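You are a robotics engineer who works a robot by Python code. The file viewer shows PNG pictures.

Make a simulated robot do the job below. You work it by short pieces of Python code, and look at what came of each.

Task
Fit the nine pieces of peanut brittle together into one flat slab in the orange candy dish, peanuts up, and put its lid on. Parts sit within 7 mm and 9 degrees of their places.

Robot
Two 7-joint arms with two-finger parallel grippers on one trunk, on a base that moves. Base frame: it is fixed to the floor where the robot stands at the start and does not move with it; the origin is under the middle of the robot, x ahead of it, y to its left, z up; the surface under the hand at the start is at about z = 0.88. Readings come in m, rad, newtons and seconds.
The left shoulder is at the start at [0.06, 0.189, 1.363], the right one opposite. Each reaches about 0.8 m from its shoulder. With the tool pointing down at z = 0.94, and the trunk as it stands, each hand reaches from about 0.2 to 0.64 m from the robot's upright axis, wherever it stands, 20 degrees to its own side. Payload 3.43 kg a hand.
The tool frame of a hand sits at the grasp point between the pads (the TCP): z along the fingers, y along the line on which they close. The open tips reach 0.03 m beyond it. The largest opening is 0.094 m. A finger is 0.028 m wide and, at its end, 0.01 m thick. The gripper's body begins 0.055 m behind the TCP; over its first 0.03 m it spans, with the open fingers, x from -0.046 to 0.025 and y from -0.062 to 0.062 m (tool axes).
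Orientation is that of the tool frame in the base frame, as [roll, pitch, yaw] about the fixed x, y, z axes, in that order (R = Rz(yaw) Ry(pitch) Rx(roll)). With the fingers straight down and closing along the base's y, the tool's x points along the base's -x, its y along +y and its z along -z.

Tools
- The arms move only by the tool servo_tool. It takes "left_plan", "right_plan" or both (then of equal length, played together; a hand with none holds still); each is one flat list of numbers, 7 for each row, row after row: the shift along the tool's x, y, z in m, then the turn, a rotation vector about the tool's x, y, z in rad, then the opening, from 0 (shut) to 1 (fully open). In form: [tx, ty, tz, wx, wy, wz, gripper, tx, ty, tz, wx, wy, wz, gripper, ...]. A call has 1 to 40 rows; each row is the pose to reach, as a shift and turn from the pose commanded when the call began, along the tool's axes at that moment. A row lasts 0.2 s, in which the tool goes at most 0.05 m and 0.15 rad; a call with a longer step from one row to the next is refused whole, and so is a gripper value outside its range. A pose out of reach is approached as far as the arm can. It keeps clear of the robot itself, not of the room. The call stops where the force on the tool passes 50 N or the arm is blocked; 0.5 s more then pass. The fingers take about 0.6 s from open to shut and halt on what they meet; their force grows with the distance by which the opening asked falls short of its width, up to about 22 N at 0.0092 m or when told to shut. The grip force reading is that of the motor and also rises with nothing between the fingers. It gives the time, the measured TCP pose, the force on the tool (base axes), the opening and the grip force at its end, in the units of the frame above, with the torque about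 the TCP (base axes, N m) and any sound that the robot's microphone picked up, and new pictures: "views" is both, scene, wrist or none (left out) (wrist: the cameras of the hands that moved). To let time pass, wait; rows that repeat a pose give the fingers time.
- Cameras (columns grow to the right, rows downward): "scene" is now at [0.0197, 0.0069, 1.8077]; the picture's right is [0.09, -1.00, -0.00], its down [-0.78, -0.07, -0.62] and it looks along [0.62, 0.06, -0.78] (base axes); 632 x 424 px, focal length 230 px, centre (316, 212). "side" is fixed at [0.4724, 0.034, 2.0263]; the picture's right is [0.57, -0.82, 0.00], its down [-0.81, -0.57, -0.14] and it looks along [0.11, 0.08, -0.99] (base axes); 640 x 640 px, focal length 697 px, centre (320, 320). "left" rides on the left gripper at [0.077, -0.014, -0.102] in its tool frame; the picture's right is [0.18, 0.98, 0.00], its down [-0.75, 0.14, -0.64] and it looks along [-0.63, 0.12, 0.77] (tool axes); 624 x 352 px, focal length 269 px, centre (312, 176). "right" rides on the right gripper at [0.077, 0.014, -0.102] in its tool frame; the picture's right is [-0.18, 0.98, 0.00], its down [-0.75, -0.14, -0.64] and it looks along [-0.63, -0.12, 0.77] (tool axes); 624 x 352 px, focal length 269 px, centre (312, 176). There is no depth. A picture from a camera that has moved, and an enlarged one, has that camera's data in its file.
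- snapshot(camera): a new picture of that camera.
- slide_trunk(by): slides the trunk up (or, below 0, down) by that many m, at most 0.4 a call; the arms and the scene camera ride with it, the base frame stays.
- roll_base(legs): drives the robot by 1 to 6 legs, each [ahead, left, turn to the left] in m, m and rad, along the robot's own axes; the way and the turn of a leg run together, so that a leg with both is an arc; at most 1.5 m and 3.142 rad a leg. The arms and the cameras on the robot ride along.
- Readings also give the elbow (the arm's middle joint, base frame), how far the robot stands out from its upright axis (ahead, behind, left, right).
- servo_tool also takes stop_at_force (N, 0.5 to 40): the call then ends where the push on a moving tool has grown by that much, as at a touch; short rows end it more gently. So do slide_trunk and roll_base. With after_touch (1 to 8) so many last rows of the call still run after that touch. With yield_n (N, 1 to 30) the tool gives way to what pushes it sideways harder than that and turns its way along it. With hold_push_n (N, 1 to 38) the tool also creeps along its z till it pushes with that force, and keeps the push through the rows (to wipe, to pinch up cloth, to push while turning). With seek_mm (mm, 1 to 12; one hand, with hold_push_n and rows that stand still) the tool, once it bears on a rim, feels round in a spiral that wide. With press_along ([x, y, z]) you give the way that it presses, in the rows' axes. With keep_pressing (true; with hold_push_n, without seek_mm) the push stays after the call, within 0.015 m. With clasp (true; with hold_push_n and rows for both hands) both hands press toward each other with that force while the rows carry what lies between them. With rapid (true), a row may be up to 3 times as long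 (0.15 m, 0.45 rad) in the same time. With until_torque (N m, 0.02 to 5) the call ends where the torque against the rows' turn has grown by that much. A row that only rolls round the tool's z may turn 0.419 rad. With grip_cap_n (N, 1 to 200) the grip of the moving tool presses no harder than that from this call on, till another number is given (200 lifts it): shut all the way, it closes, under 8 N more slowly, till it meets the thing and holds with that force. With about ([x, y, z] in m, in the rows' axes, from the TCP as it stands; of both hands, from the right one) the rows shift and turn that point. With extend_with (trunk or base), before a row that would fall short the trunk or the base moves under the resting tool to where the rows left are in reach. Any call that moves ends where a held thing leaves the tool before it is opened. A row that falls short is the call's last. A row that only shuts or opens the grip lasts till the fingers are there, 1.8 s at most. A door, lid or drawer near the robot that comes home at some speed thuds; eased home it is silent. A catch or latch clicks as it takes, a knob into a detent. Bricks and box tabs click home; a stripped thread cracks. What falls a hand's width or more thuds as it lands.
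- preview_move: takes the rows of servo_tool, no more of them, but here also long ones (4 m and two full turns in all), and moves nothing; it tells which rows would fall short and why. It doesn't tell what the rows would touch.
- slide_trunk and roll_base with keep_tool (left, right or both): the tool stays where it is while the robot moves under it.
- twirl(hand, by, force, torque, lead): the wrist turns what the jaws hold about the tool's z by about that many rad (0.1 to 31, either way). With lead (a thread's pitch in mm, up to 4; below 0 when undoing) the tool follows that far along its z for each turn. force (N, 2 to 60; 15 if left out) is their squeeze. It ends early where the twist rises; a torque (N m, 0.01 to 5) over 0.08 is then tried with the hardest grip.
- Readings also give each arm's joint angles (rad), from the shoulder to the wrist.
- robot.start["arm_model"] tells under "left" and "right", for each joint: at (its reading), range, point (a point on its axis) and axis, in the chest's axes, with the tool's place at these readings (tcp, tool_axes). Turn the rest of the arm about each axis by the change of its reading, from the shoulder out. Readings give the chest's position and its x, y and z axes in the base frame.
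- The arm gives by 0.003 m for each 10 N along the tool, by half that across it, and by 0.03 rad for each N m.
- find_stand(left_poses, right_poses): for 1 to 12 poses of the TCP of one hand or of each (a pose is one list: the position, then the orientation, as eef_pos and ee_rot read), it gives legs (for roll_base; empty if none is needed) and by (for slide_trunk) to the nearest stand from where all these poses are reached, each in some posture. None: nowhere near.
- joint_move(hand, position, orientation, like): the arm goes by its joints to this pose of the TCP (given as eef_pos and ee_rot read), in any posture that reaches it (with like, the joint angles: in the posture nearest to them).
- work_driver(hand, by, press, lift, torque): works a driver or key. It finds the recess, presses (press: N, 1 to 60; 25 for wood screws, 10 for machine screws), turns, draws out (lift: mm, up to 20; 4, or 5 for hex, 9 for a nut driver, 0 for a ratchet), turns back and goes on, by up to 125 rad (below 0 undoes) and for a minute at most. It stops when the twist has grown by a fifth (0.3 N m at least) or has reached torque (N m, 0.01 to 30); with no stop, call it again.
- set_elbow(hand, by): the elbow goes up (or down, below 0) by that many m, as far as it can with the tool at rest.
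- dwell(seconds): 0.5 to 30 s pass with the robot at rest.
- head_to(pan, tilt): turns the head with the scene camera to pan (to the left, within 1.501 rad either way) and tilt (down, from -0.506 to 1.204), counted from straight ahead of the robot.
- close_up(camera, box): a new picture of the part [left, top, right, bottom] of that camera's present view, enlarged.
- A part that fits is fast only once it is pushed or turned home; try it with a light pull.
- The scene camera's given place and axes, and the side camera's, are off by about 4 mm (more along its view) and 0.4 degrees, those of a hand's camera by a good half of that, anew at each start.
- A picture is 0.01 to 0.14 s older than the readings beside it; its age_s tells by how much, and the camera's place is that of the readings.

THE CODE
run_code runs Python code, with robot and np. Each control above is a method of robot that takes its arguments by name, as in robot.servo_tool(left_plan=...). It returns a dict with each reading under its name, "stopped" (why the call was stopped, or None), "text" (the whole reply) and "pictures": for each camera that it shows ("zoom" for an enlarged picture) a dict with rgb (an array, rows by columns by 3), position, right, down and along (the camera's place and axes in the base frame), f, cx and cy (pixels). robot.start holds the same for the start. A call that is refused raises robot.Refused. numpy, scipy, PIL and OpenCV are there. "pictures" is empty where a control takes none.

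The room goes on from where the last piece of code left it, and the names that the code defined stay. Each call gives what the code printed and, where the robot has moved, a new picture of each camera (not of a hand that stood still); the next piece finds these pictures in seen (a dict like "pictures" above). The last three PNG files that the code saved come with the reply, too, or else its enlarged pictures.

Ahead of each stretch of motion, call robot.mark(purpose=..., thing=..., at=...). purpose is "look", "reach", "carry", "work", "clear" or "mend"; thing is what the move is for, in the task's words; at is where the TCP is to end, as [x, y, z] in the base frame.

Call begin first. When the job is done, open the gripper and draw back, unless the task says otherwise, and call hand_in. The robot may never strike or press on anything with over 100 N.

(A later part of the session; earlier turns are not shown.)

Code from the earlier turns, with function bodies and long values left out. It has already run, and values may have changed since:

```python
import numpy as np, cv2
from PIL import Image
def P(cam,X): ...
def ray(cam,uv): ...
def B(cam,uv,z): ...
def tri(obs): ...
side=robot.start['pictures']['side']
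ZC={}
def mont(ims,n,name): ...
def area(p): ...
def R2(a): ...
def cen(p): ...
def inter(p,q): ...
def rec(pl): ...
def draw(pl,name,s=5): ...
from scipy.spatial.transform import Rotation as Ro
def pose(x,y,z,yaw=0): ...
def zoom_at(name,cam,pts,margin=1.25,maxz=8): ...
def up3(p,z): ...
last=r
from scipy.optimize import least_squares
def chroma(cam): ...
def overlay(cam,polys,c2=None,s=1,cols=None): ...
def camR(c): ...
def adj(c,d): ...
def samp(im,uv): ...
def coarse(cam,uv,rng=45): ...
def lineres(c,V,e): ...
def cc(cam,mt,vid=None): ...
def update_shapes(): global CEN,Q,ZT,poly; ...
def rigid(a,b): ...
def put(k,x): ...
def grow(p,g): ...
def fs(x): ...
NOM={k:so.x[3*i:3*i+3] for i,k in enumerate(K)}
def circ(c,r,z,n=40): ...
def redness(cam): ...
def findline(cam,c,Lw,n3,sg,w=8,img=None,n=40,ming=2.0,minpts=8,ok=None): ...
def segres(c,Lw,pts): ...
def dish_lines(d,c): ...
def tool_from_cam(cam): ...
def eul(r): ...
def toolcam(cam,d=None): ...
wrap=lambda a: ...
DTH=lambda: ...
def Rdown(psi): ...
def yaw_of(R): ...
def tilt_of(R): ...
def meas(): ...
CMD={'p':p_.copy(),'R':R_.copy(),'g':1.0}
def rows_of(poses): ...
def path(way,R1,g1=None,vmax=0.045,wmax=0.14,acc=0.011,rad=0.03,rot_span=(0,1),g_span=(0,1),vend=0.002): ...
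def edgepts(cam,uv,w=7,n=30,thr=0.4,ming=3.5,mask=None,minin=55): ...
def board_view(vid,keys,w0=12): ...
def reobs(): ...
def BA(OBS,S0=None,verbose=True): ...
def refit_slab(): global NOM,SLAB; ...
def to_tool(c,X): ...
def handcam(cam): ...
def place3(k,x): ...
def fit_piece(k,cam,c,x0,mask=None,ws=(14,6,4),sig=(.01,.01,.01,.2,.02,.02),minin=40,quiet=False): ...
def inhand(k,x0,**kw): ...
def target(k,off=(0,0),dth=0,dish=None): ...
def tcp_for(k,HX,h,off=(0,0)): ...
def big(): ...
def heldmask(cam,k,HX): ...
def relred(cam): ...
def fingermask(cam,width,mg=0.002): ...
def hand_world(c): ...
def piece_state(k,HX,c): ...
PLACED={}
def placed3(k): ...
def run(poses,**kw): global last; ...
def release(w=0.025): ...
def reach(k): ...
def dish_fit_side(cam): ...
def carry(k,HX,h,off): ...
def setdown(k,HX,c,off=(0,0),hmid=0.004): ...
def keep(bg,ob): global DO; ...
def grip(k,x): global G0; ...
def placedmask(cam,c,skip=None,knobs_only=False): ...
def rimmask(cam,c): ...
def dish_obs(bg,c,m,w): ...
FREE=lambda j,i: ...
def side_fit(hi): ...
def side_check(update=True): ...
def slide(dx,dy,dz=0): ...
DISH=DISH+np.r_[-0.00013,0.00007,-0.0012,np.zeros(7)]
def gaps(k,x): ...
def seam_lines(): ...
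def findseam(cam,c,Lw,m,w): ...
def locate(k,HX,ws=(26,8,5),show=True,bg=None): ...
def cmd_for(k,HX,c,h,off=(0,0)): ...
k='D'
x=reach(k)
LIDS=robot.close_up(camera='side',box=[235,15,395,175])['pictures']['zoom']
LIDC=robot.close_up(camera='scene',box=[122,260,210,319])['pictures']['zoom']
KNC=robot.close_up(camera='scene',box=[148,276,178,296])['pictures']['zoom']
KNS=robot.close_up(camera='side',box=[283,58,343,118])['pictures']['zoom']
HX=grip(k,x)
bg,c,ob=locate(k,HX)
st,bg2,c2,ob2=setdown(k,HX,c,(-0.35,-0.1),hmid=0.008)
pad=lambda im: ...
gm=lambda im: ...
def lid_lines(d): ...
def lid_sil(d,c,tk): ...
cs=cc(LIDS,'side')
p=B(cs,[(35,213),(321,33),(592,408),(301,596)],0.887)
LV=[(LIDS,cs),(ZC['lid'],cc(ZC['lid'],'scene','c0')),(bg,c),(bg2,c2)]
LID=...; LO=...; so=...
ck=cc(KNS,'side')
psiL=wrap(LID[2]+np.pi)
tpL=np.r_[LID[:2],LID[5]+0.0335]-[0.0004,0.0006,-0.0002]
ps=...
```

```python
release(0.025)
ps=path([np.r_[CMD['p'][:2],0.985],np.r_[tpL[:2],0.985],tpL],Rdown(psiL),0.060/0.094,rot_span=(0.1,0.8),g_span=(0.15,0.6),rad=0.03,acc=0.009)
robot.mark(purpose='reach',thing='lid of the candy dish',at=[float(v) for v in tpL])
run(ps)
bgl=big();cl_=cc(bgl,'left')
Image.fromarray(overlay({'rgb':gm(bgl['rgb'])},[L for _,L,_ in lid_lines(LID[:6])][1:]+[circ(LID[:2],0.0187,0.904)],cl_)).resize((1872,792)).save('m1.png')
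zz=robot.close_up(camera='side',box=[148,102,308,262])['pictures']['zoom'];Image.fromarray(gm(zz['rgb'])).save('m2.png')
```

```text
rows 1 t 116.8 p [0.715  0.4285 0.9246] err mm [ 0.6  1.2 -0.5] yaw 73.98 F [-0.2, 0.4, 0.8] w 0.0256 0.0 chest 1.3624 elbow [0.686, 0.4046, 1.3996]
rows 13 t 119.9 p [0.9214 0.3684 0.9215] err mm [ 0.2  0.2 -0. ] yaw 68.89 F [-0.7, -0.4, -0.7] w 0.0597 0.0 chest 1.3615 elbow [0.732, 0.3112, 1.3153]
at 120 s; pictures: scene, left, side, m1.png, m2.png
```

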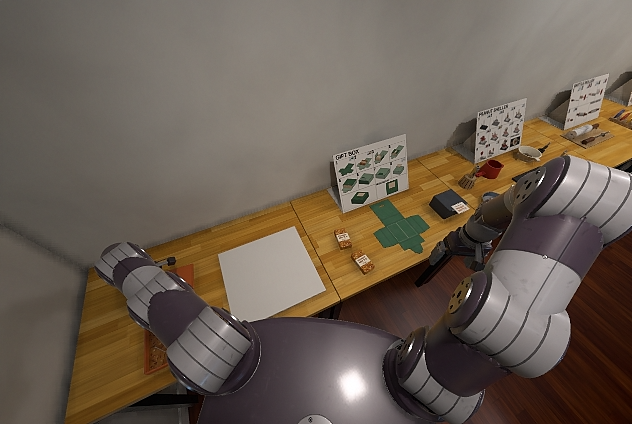

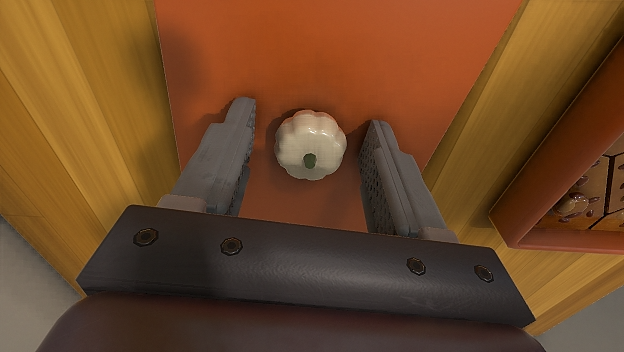

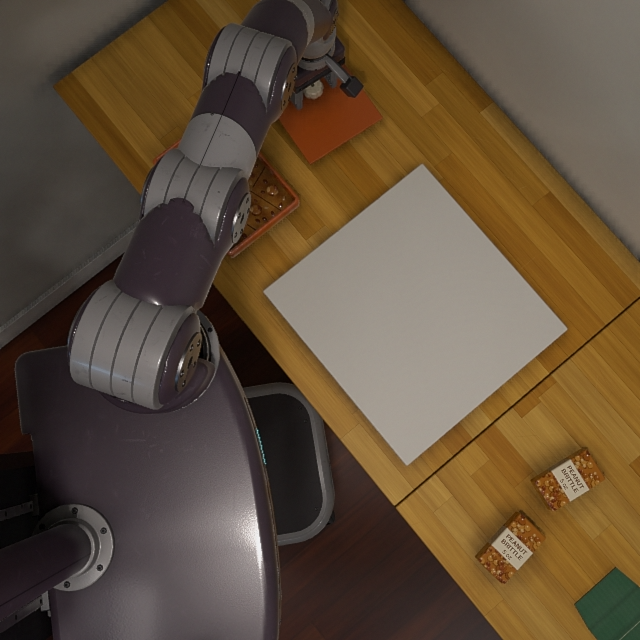

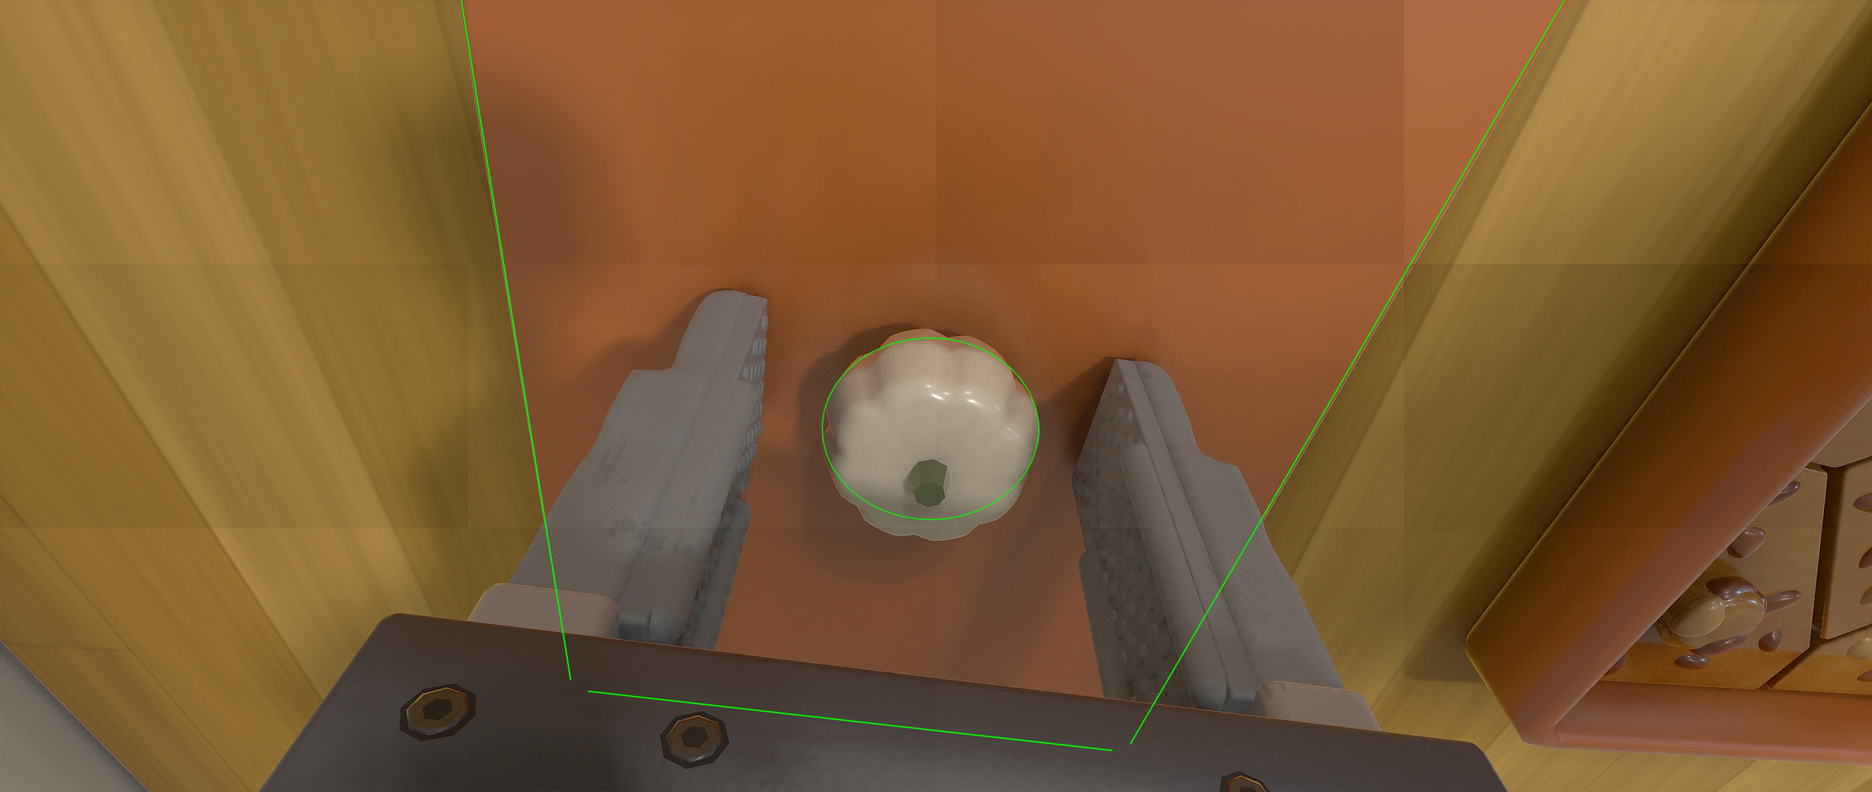

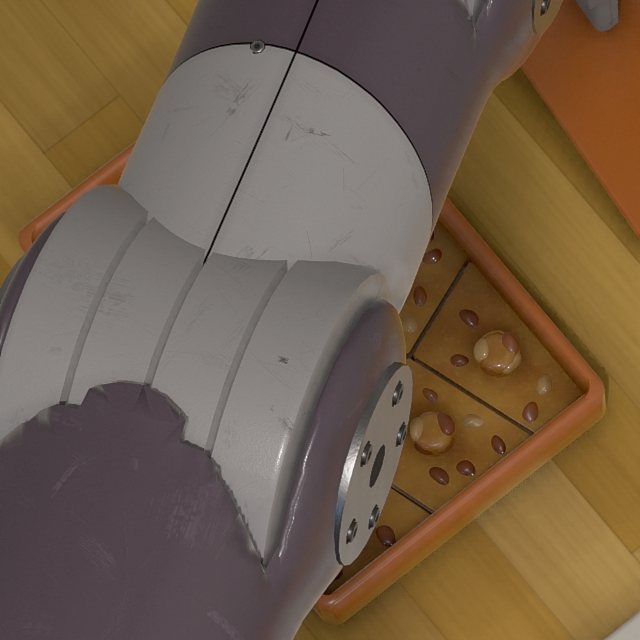

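```python
run([(CMD['p'],CMD['R'],0.0)])
def lid_inhand(x0):
    b=big();h=handcam(b);m=fingermask(b,last['left_width']+0.002);img=np.where(m>0,np.nan,redness(b))
    a=b['rgb'].astype(float);st_=P(h,x0[:3]+[0,0,0.029]);yy,xx=np.mgrid[:a.shape[0],:a.shape[1]]
    g=(a[...,1]>a[...,0]+3)&(a[...,1]>a[...,2]+8)&(np.hypot(xx-st_[0],yy-st_[1])<60);sp=np.array([xx[g].mean()+.5,yy[g].mean()+.5])
    def L3(x):
        Rt=Ro.from_rotvec([x[4],x[5],0]).as_matrix()
        return [(s,L@Rt.T+x[:3],n) for s,L,n in lid_lines([0,0,x[3],LID[3],LID[4],0])],Rt@[0,0,0.0293]+x[:3]
    x=x0.copy()
    for w in (20,5):
        ob=[(s,findline(b,h,L,n,-1,w,img=img,n=100,ming=1.5)) for s,L,n in L3(x)[0] if s%2];ob=[o for o in ob if o[1] is not None]
        f=lambda x:np.concatenate([segres(h,L3(x)[0][s][1],p)/0.00015 for s,p in ob]+[(P(h,L3(x)[1])-sp)/2.5,(x-x0)/[.002,.002,.002,.03,.01,.01]])
        so=least_squares(f,x,x_scale=0.001);x=so.x
    print('lid',(x[:3]*1000).round(2),np.degrees(x[3:]).round(2),len(ob),so.fun[:-6].round(1),sp,g.sum())
    Image.fromarray(overlay({'rgb':gm(b['rgb'])},[L for s,L,_ in L3(x)[0] if s%2]+[circ(L3(x)[1],0.0024,L3(x)[1][2]+0.0024)],h)).resize((1872,792)).save('m1.png')
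    return x,b
LX,b1=lid_inhand(np.r_[0,0,-0.0335,np.pi,0,0])
def lid_side(d0,box):
    z_=robot.close_up(camera='side',box=box)['pictures']['zoom'];c_=cc(z_,'side');d=d0.copy()
    for w in (8,4):
        ob=[(s,findline(z_,c_,L,n,-1,w,n=100,ming=1.5)) for s,L,n in lid_sil(d[:6],c_,d[6])];ob=[o for o in ob if o[1] is not None]
        f=lambda x:np.concatenate([segres(c_,lid_sil(np.r_[x,d[3:6]],c_,d[6])[s][1],p)/0.0002 for s,p in ob]+[(x-d0[:3])/[.003,.003,.03]])
        so=least_squares(f,d[:3],x_scale=0.001,loss='soft_l1');d[:3]=so.x
    print('side: lid shift',((d-d0)[:3]*1000).round(2),[o[0] for o in ob],so.fun[:-3].round(1));return d,z_
d_,z_=lid_side(LID,[235,15,395,175])
print('lid minus cmd',((d_[:2]-CMD['p'][:2])@R2(psiL)*1000).round(2))
```

```text
rows 1 t 120.8 p [0.9218 0.3689 0.9214] err mm [ 0.6  0.7 -0.1] yaw 68.87 F [-0.9, 0.8, 0.7] w 0.037 21.8 chest 1.3615 elbow [0.7276, 0.3116, 1.3128]
lid [  1.3    0.04 -32.98] [179.84  -0.11   0.18] 2 [-0.   0.   0.1 -0.  -0.1 -0.1] [1240.107   653.3194] 598
side: lid shift [ 0.15 -0.27  0.8 ] [0, 1, 3] [ 0.1 -0.1 -0.4 -0.1 -0.2 -0.3]
lid minus cmd [ 0.51 -0.39]
at 121 s; pictures: scene, left, side, m1.png
```

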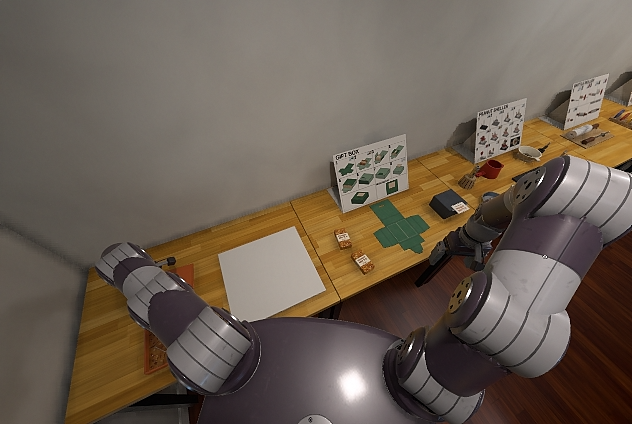

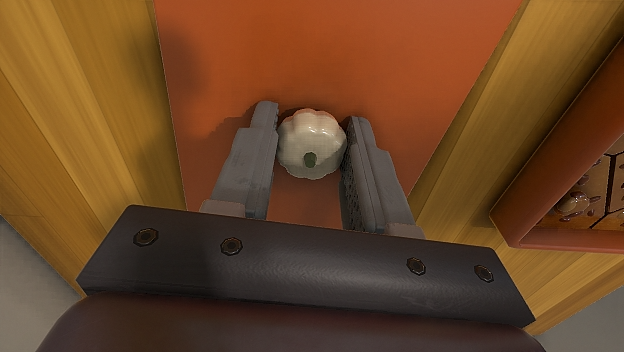

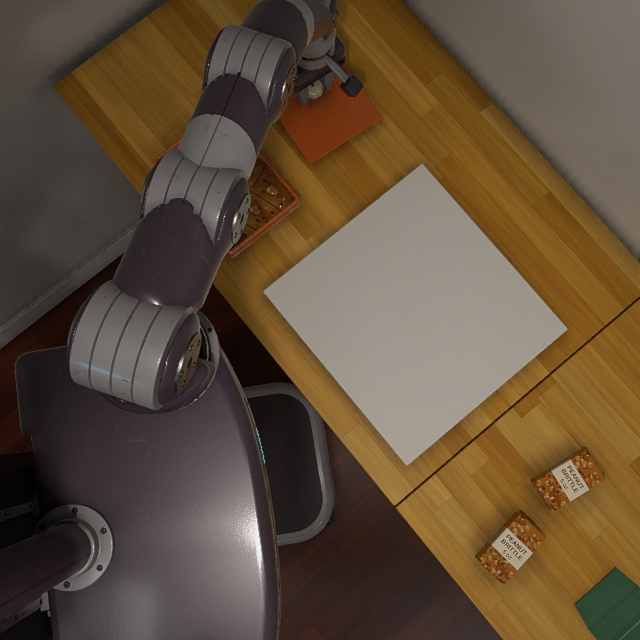

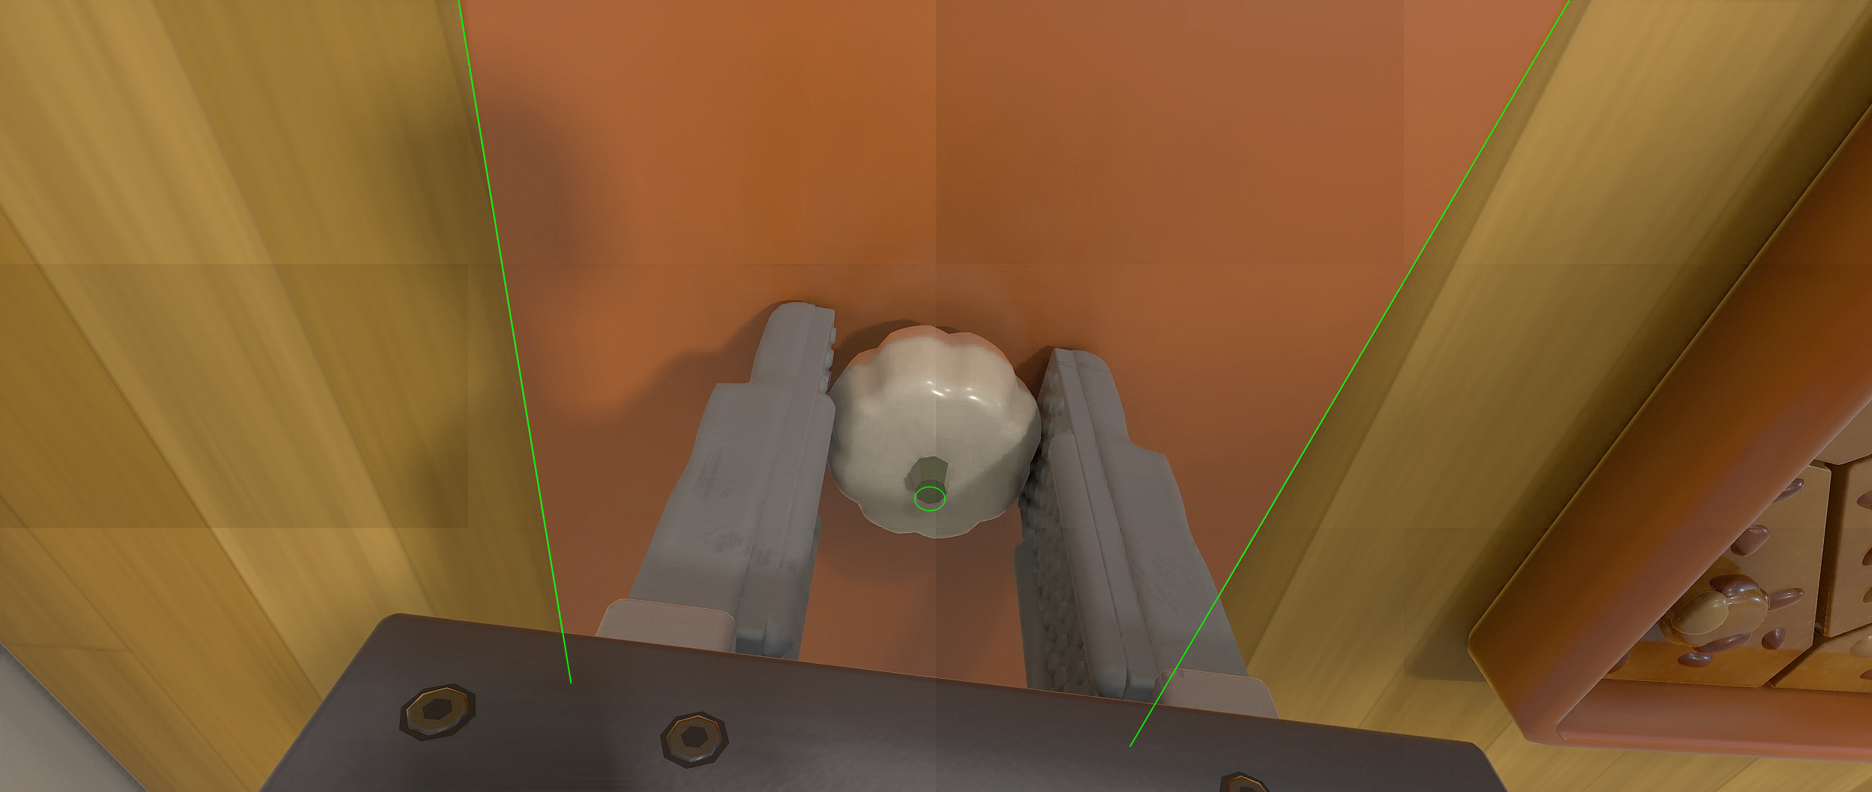

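```python
psiD=psiL+wrap(DISH[2]-d_[2])
seat=np.r_[DISH[:2]-R2(psiD)@[0.0003,0]-[0.00035,0.00085],DISH[6]+0.004+0.033+0.0004];print(seat,np.degrees(psiD))
hov=seat+[0,0,0.009]
ps=path([np.r_[CMD['p'][:2],0.985],np.r_[seat[:2],0.985],hov],Rdown(psiD),0.0,rot_span=(0.2,0.8),rad=0.025,acc=0.008,vmax=0.04,vend=0.001)
print(robot.preview_move(left_plan=rows_of(ps))['text'])
robot.mark(purpose='carry',thing='lid of the candy dish',at=[float(v) for v in seat])
r=run(ps);print(r['left_moment'])
LX2,b2=lid_inhand(LX)
dl=np.r_[DISH[:3],LID[3:5],hov[2]-0.033-0.0005,LID[6]]
d2,z_=lid_side(dl,[148,102,308,262]);c_=cc(z_,'side')
Image.fromarray(overlay({'rgb':gm(z_['rgb'])},[L for _,L,_ in lid_sil(dl[:6],c_,dl[6])],c_,s=2)).save('m2.png')
```

```text
[0.702  0.3914 0.9478] 74.37190490115565
every row is in reach
rows 13 t 124.1 p [0.7027 0.3932 0.9563] err mm [ 0.7  1.8 -0.5] yaw 74.17 F [0.0, -0.2, -5.8] w 0.0371 22.3 chest 1.3631 elbow [0.6855, 0.3837, 1.432]
[0.06, 0.03, -0.02]
lid [  0.48  -0.04 -33.06] [179.88  -0.02   0.95] 2 [-0.2  0.2  0.2 -0.2  0.   0.1] [1239.5     649.4231] 13
side: lid shift [-0.73 -0.08 -2.72] [0, 1, 3] [-0.   0.  -5.6 -5.2 -4.4 -4.4]
at 124 s; pictures: scene, left, side, m1.png, m2.png
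```

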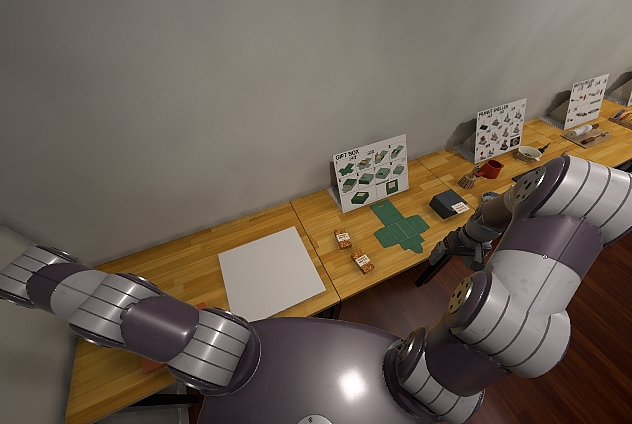

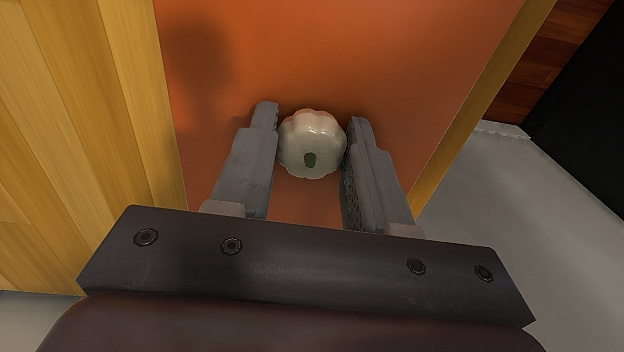

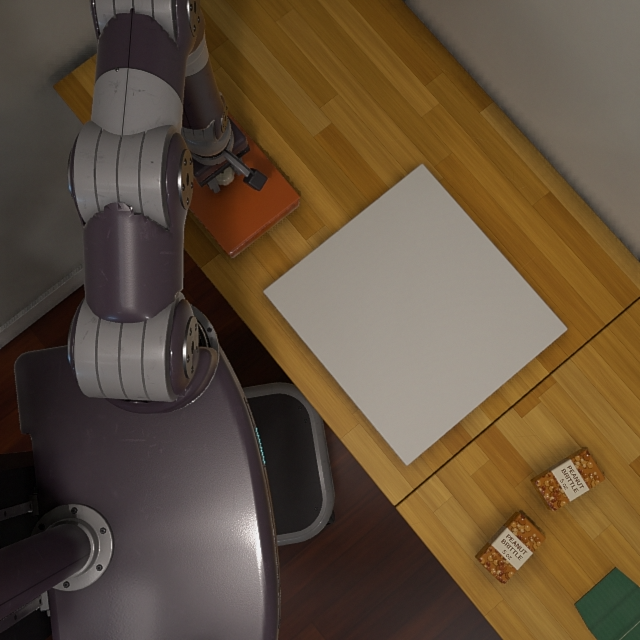

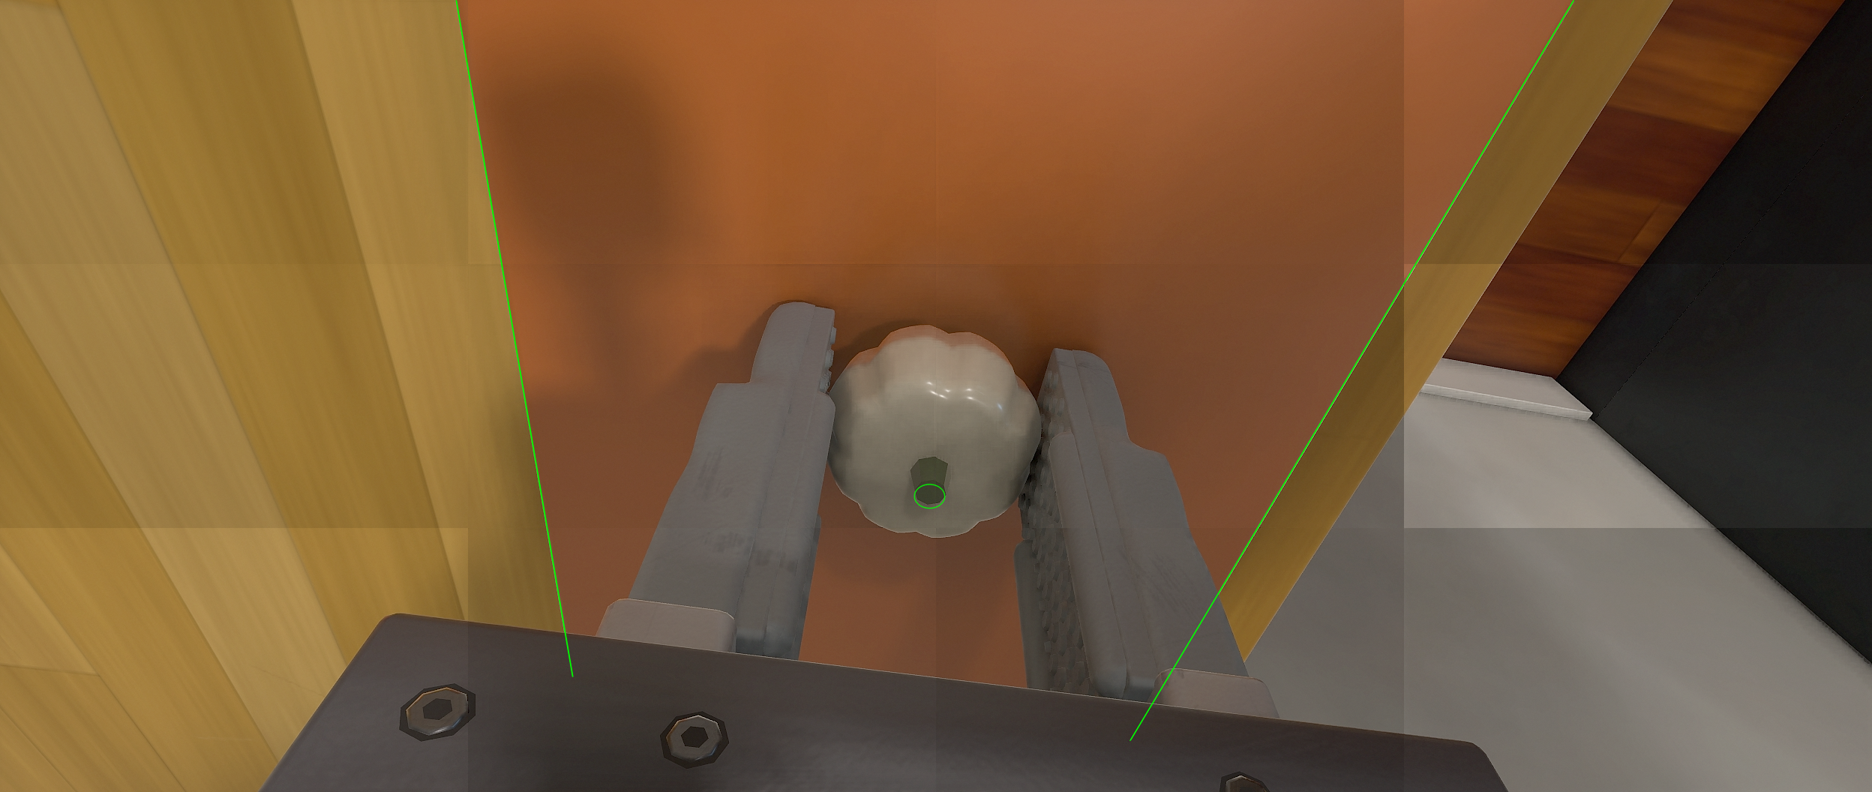

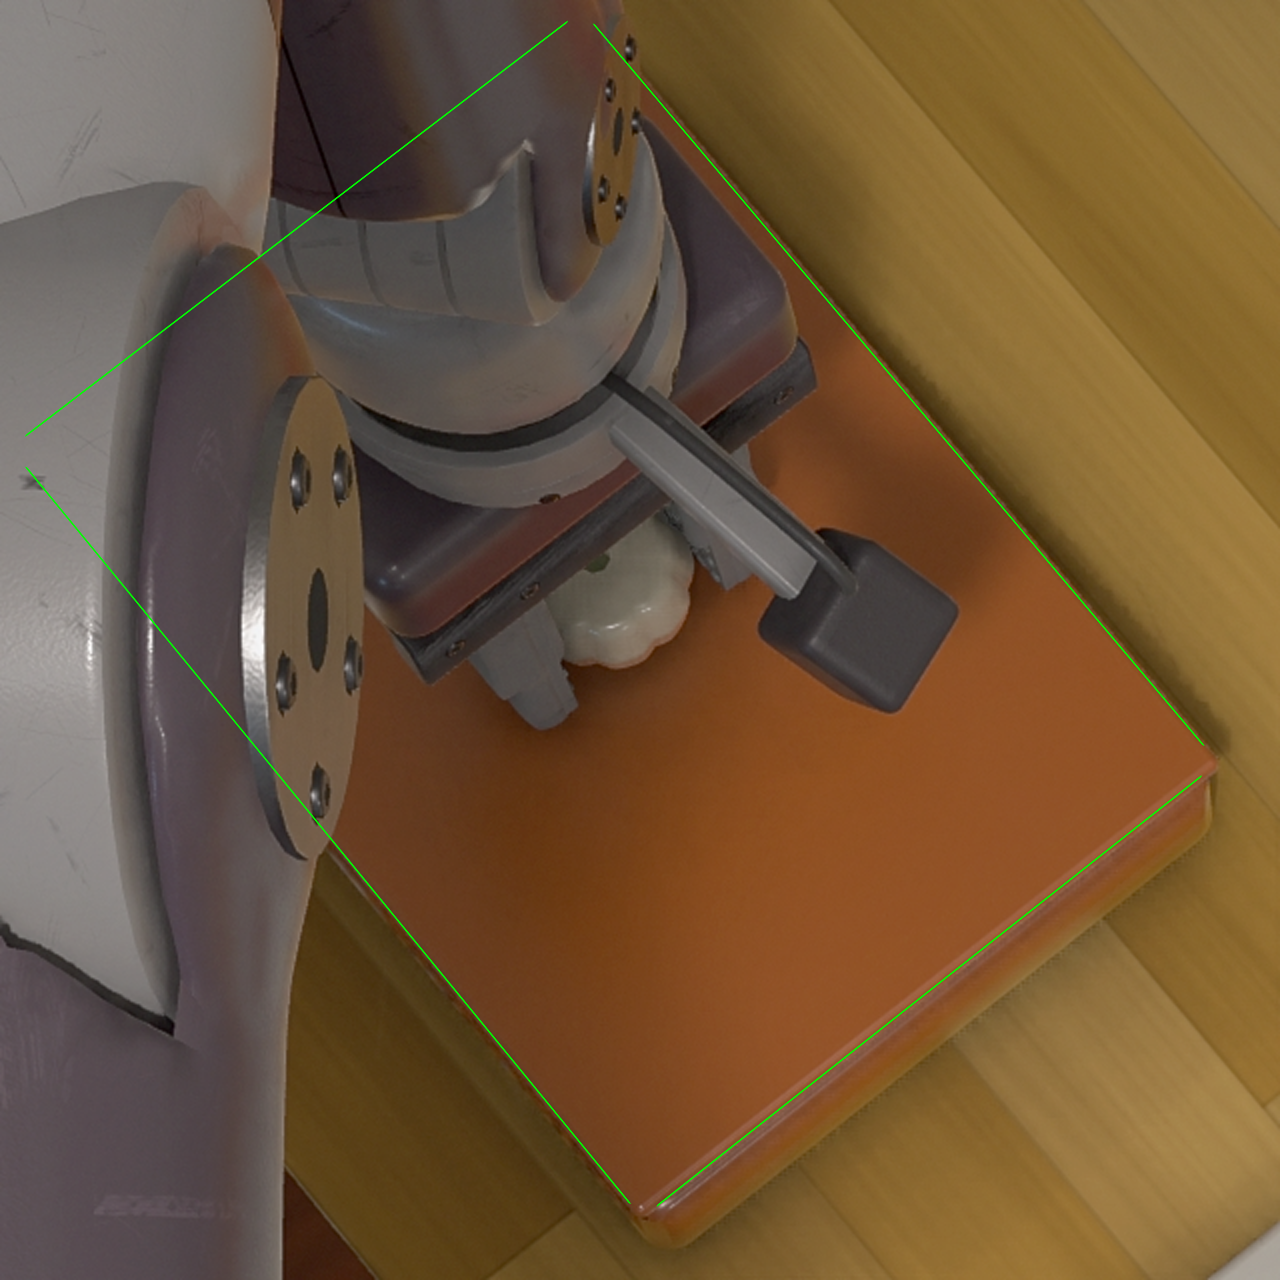

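```python
def corners3(d,z): return up3(np.array([[1,1],[1,-1],[-1,-1],[-1,1]])*d[3:5]/2@R2(d[2]).T+d[:2],z)
def corner_pics(z,name):
    ims=[];Cn=corners3(np.r_[DISH[:3],LID[3:5]],z)
    for X in Cn:
        u,v=P(cc(side,'side'),X).astype(int);q=robot.close_up(camera='side',box=[int(u-20),int(v-20),int(u+20),int(v+20)])['pictures']['zoom']
        ims.append(overlay({'rgb':gm(q['rgb'])},[Cn],cc(q,'side')))
    mont(ims,2,name)
corner_pics(0.9245,'m1.png')
```

```text
at 124 s; pictures: m1.png
```

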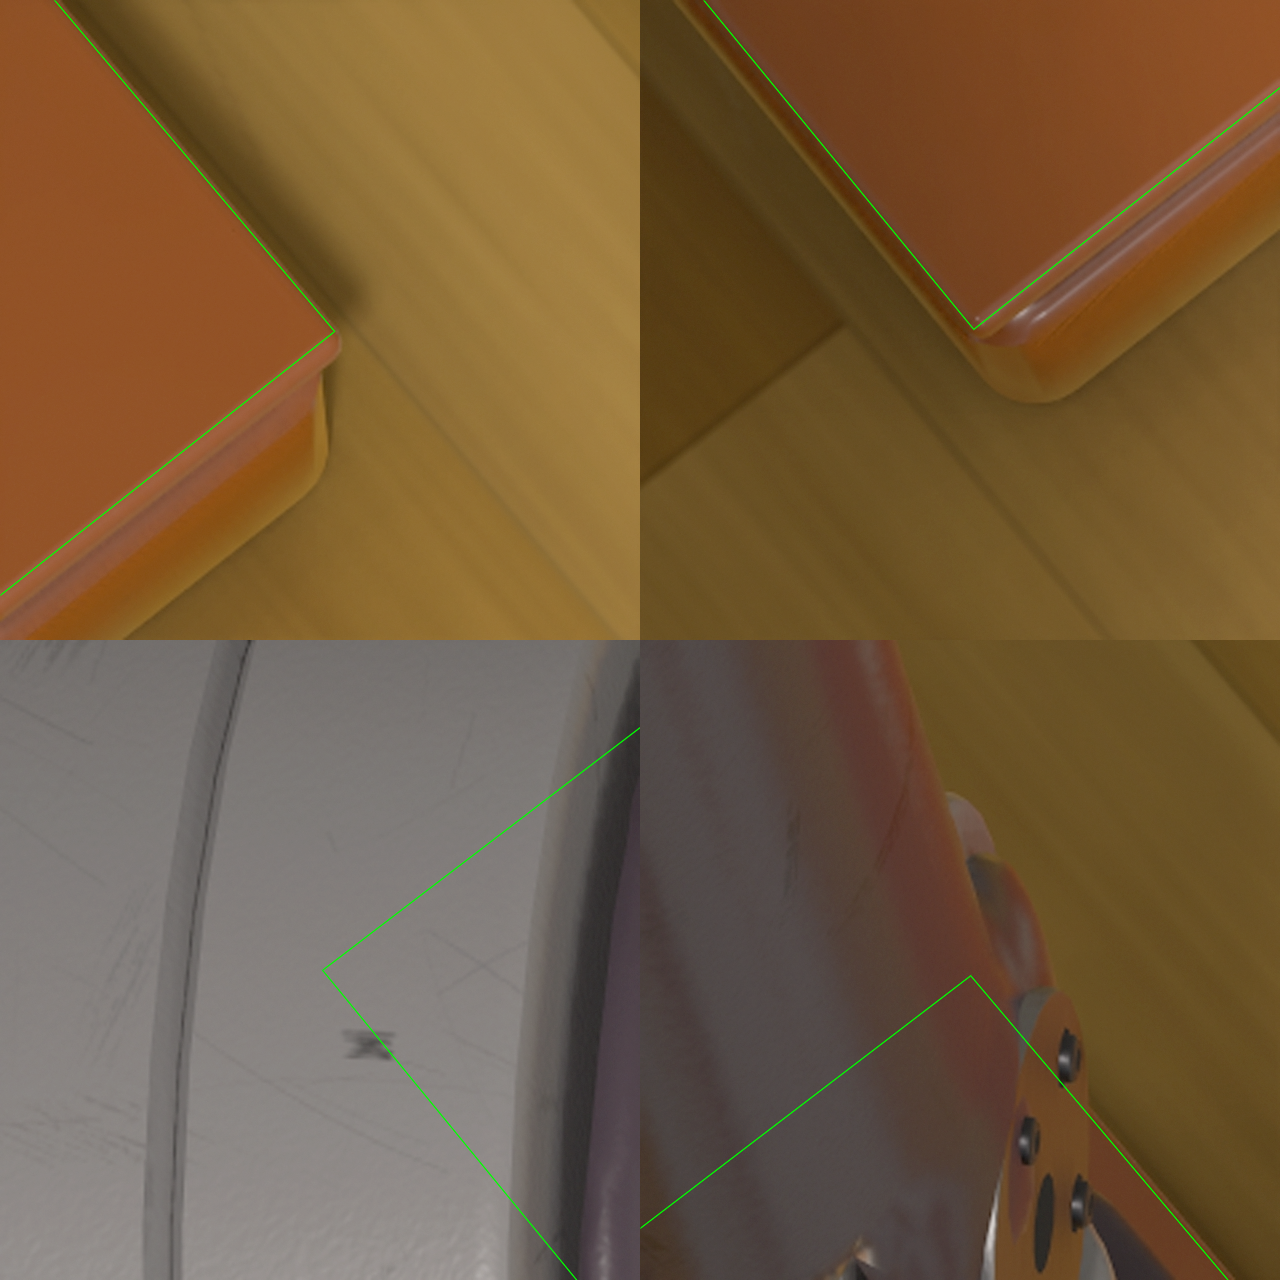

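```python
R1=Ro.from_rotvec([0,0,0.004]).as_matrix()@CMD['R'];s2=seat+[-0.0002,0.0002,0]
ps=path([s2+[0,0,0.005],s2-[0,0,0.003]],R1,vmax=0.004,acc=0.002,rad=0.002,rot_span=(0,0.3),vend=0.001)
r=run(ps,stop_at_force=11);print(r['left_moment'],r['left_eef_pos'],CMD['p']);print(r['text'])
LX3,b3=lid_inhand(LX)
corner_pics(0.9144,'m2.png')
q=robot.close_up(camera='scene',box=[132,345,192,385])['pictures']['zoom'];Image.fromarray(gm(q['rgb'])).save('m3.png')
```

```text
rows 4 t 125.3 p [0.7033 0.3927 0.9468] err mm [1.5 1.1 2. ] yaw 74.21 F [-0.4, 0.1, 4.1] w 0.0371 22.0 chest 1.3631 elbow [0.6898, 0.384, 1.4245]
[0.11, 0.2, -0.27] [0.7035, 0.3915, 0.9484] [0.7018 0.3916 0.9448]
clock: 125.3
left_eef_pos: [0.7035, 0.3915, 0.9484]
left_ee_rot: [-3.139, -0.003, -1.847]
left_contact_force: [-0.4, 0.1, 4.1]
left_moment: [0.11, 0.2, -0.27]
left_width: 0.0371
left_finger_force: 22.0
left_joint angles: [1.349, 1.194, 0.133, 1.883, -0.063, -0.066, 0.803]
left_elbow: [0.6898, 0.384, 1.4245]
right_eef_pos: [0.2429, -0.3922, 1.1944]
right_ee_rot: [3.141, -0.002, 2.349]
right_contact_force: [-0.7, 0.4, 0.1]
right_moment: [0.0, 0.0, 0.0]
right_width: 0.094
right_finger_force: 0.1
right_joint angles: [0.541, 0.328, 0.4, 1.845, -0.002, 0.569, -0.539]
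right_elbow: [0.1994, -0.2241, 1.6091]
left joints allow a turn about the tool's z of: [6.283, -5.061]
trunk travel left (down, up): [-0.935, 0.055]
robot x, y, heading: [0.2482, 0.1333, -0.795]
stands out: [0.422, 0.264, 0.576, 0.434]
chest position: [0.2496, 0.1306, 1.3631]
chest axes: [[0.7017, -0.7125, -0.0006], [0.7125, 0.7017, -0.0003], [0.0007, -0.0002, 1.0]]
head pan, tilt: [0.093, 0.895]
lid [  1.21   0.08 -32.95] [179.85  -0.12  -0.05] 2 [ 0.  -0.  -0.1  0.1 -0.   0. ] [1240.7297  651.8108] 74
at 125 s; pictures: scene, left, side, m1.png, m2.png, m3.png
```

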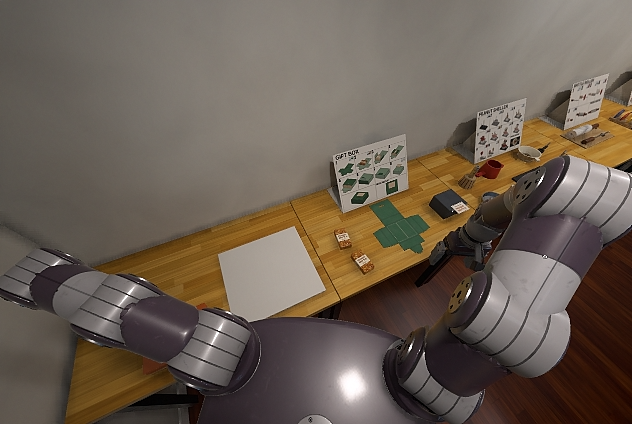

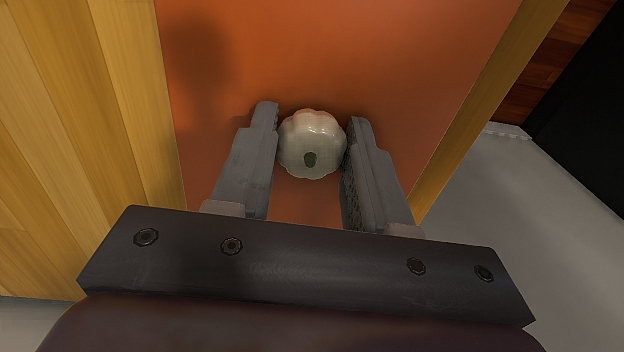

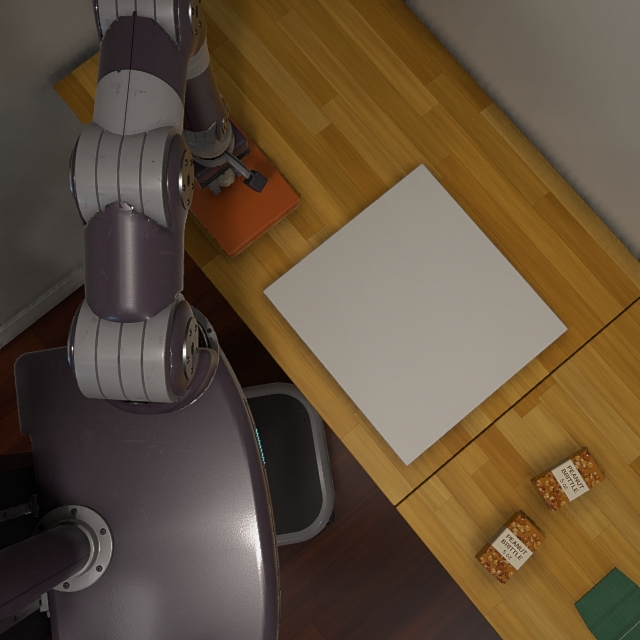

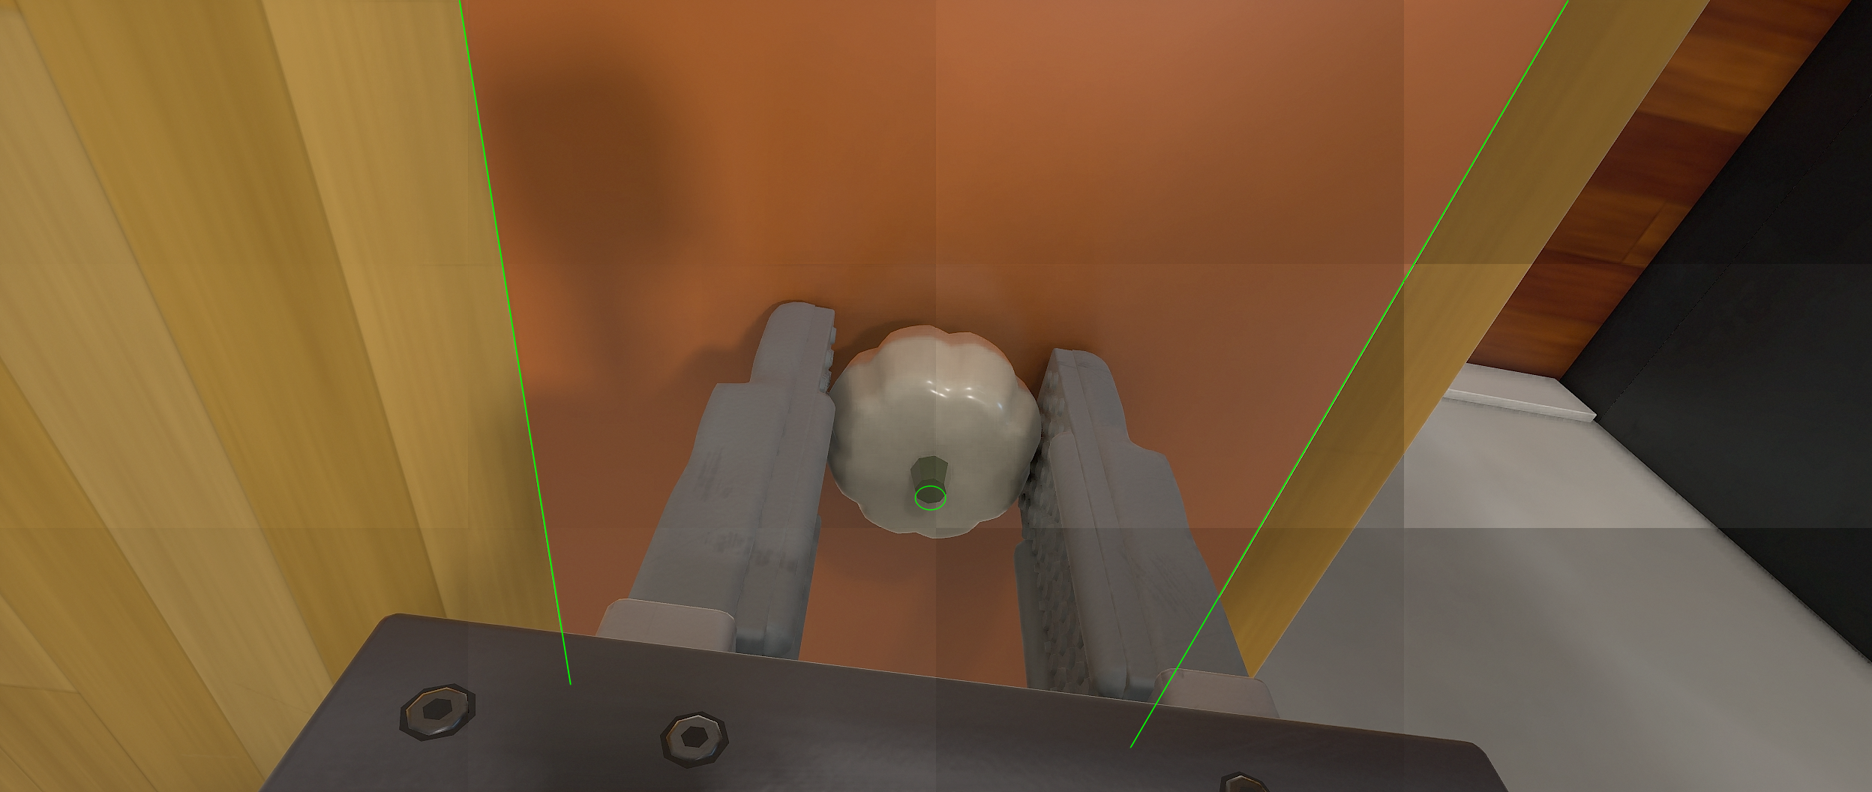

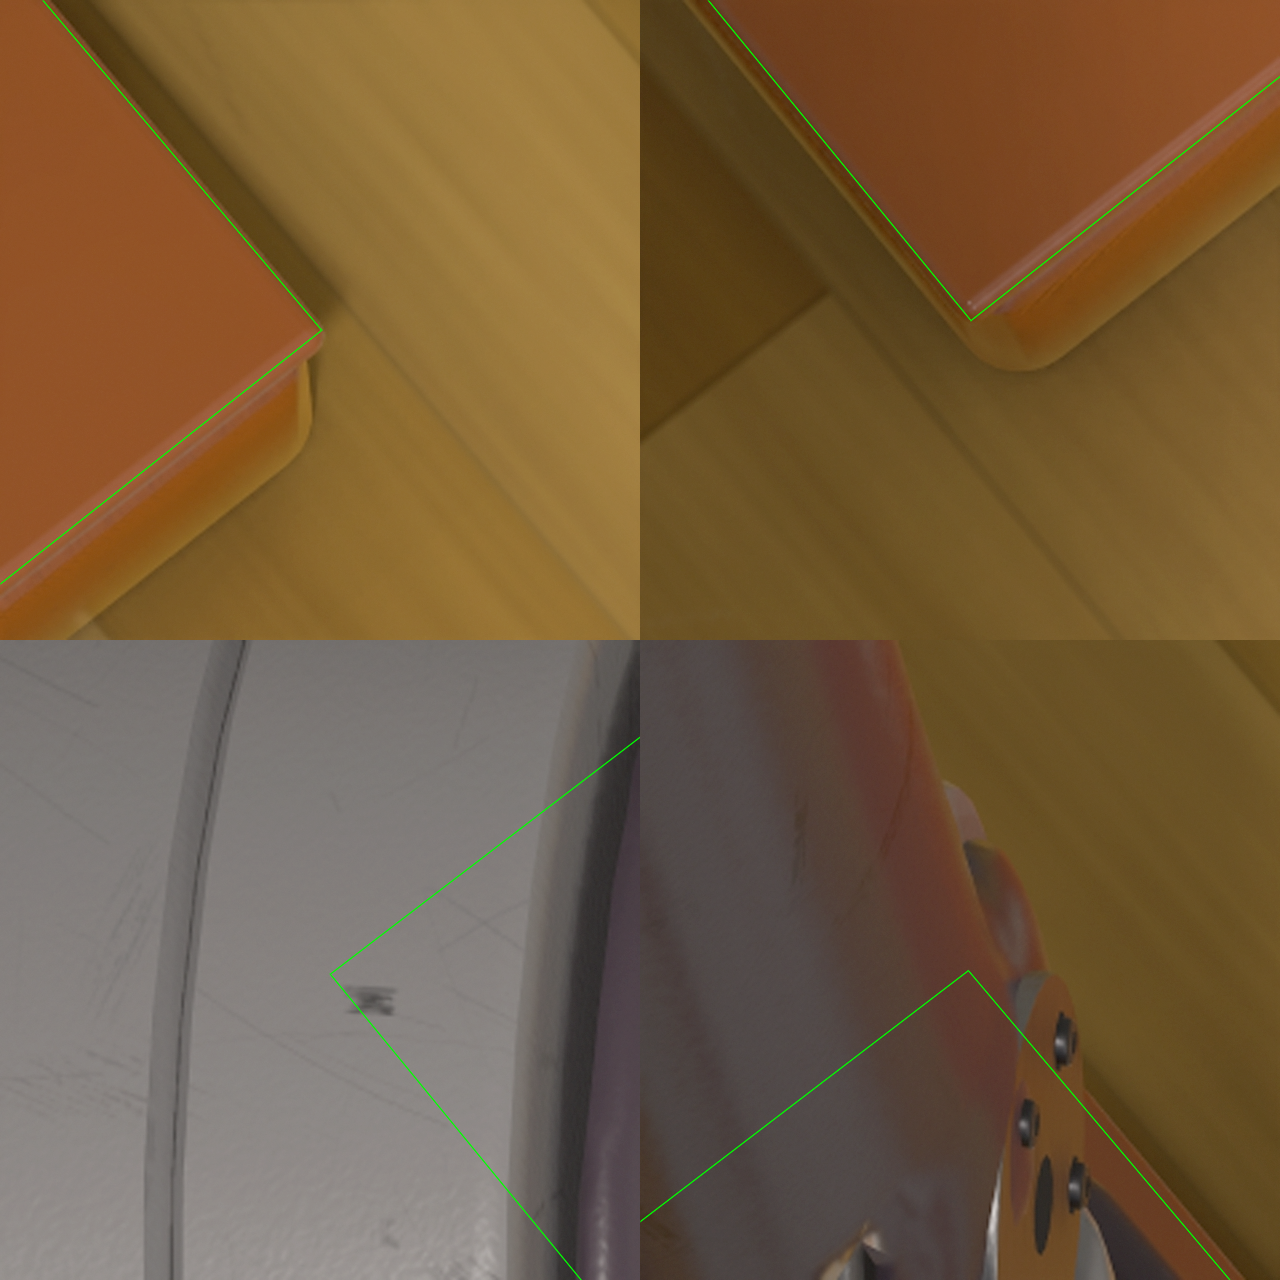

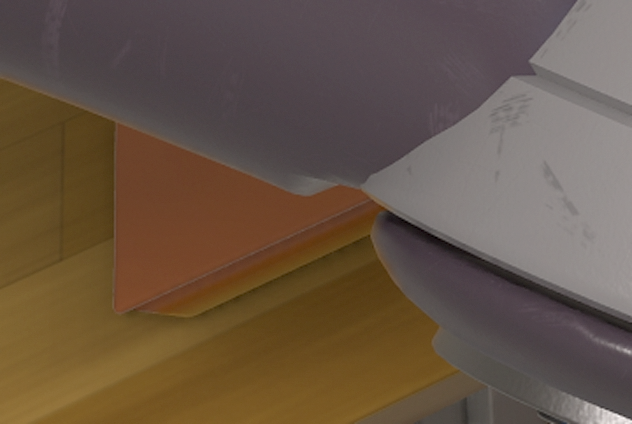

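```python
end=np.array([0.655,0.19,1.06])
robot.mark(purpose='clear',thing='lid of the candy dish',at=[float(v) for v in end])
run([(CMD['p'],CMD['R'],0.055/0.094)])
ps=path([np.r_[CMD['p'][:2],1.03],end],CMD['R'],1.0,g_span=(0.1,0.6),rad=0.035)
print(robot.preview_move(left_plan=rows_of(ps))['text']);run(ps)
cam,_,_=meas();Cn=corners3(np.r_[DISH[:3],LID[3:5]],0.9142)
q=zoom_at('left',cc(cam,'left'),np.r_[Cn[:2],Cn[:2]-[0,0,0.035],[[*DISH[:2],0.93]]],1.2)
Image.fromarray(overlay({'rgb':gm(q['rgb'])},[],cc(q,'left'),s=2)).save('m1.png')
Image.fromarray(overlay({'rgb':gm(q['rgb'])},[Cn],cc(q,'left'),s=2)).save('m2.png')
q2=robot.close_up(camera='scene',box=[120,305,232,380])['pictures']['zoom'];Image.fromarray(gm(q2['rgb'])).save('m3.png')
```

```text
rows 1 t 126.2 p [0.7045 0.3919 0.9485] err mm [2.7 0.3 3.7] yaw 74.34 F [0.1, 0.5, 0.0] w 0.0549 0.1 chest 1.3629 elbow [0.6898, 0.384, 1.4245]
every row is in reach
rows 11 t 129.5 p [0.6554 0.1917 1.0611] err mm [0.4 1.7 1.1] yaw 74.28 F [-1.1, 0.0, -0.4] w 0.094 0.1 chest 1.3623 elbow [0.6849, 0.1896, 1.5363]
at 130 s; pictures: scene, left, side, m1.png, m2.png, m3.png
```

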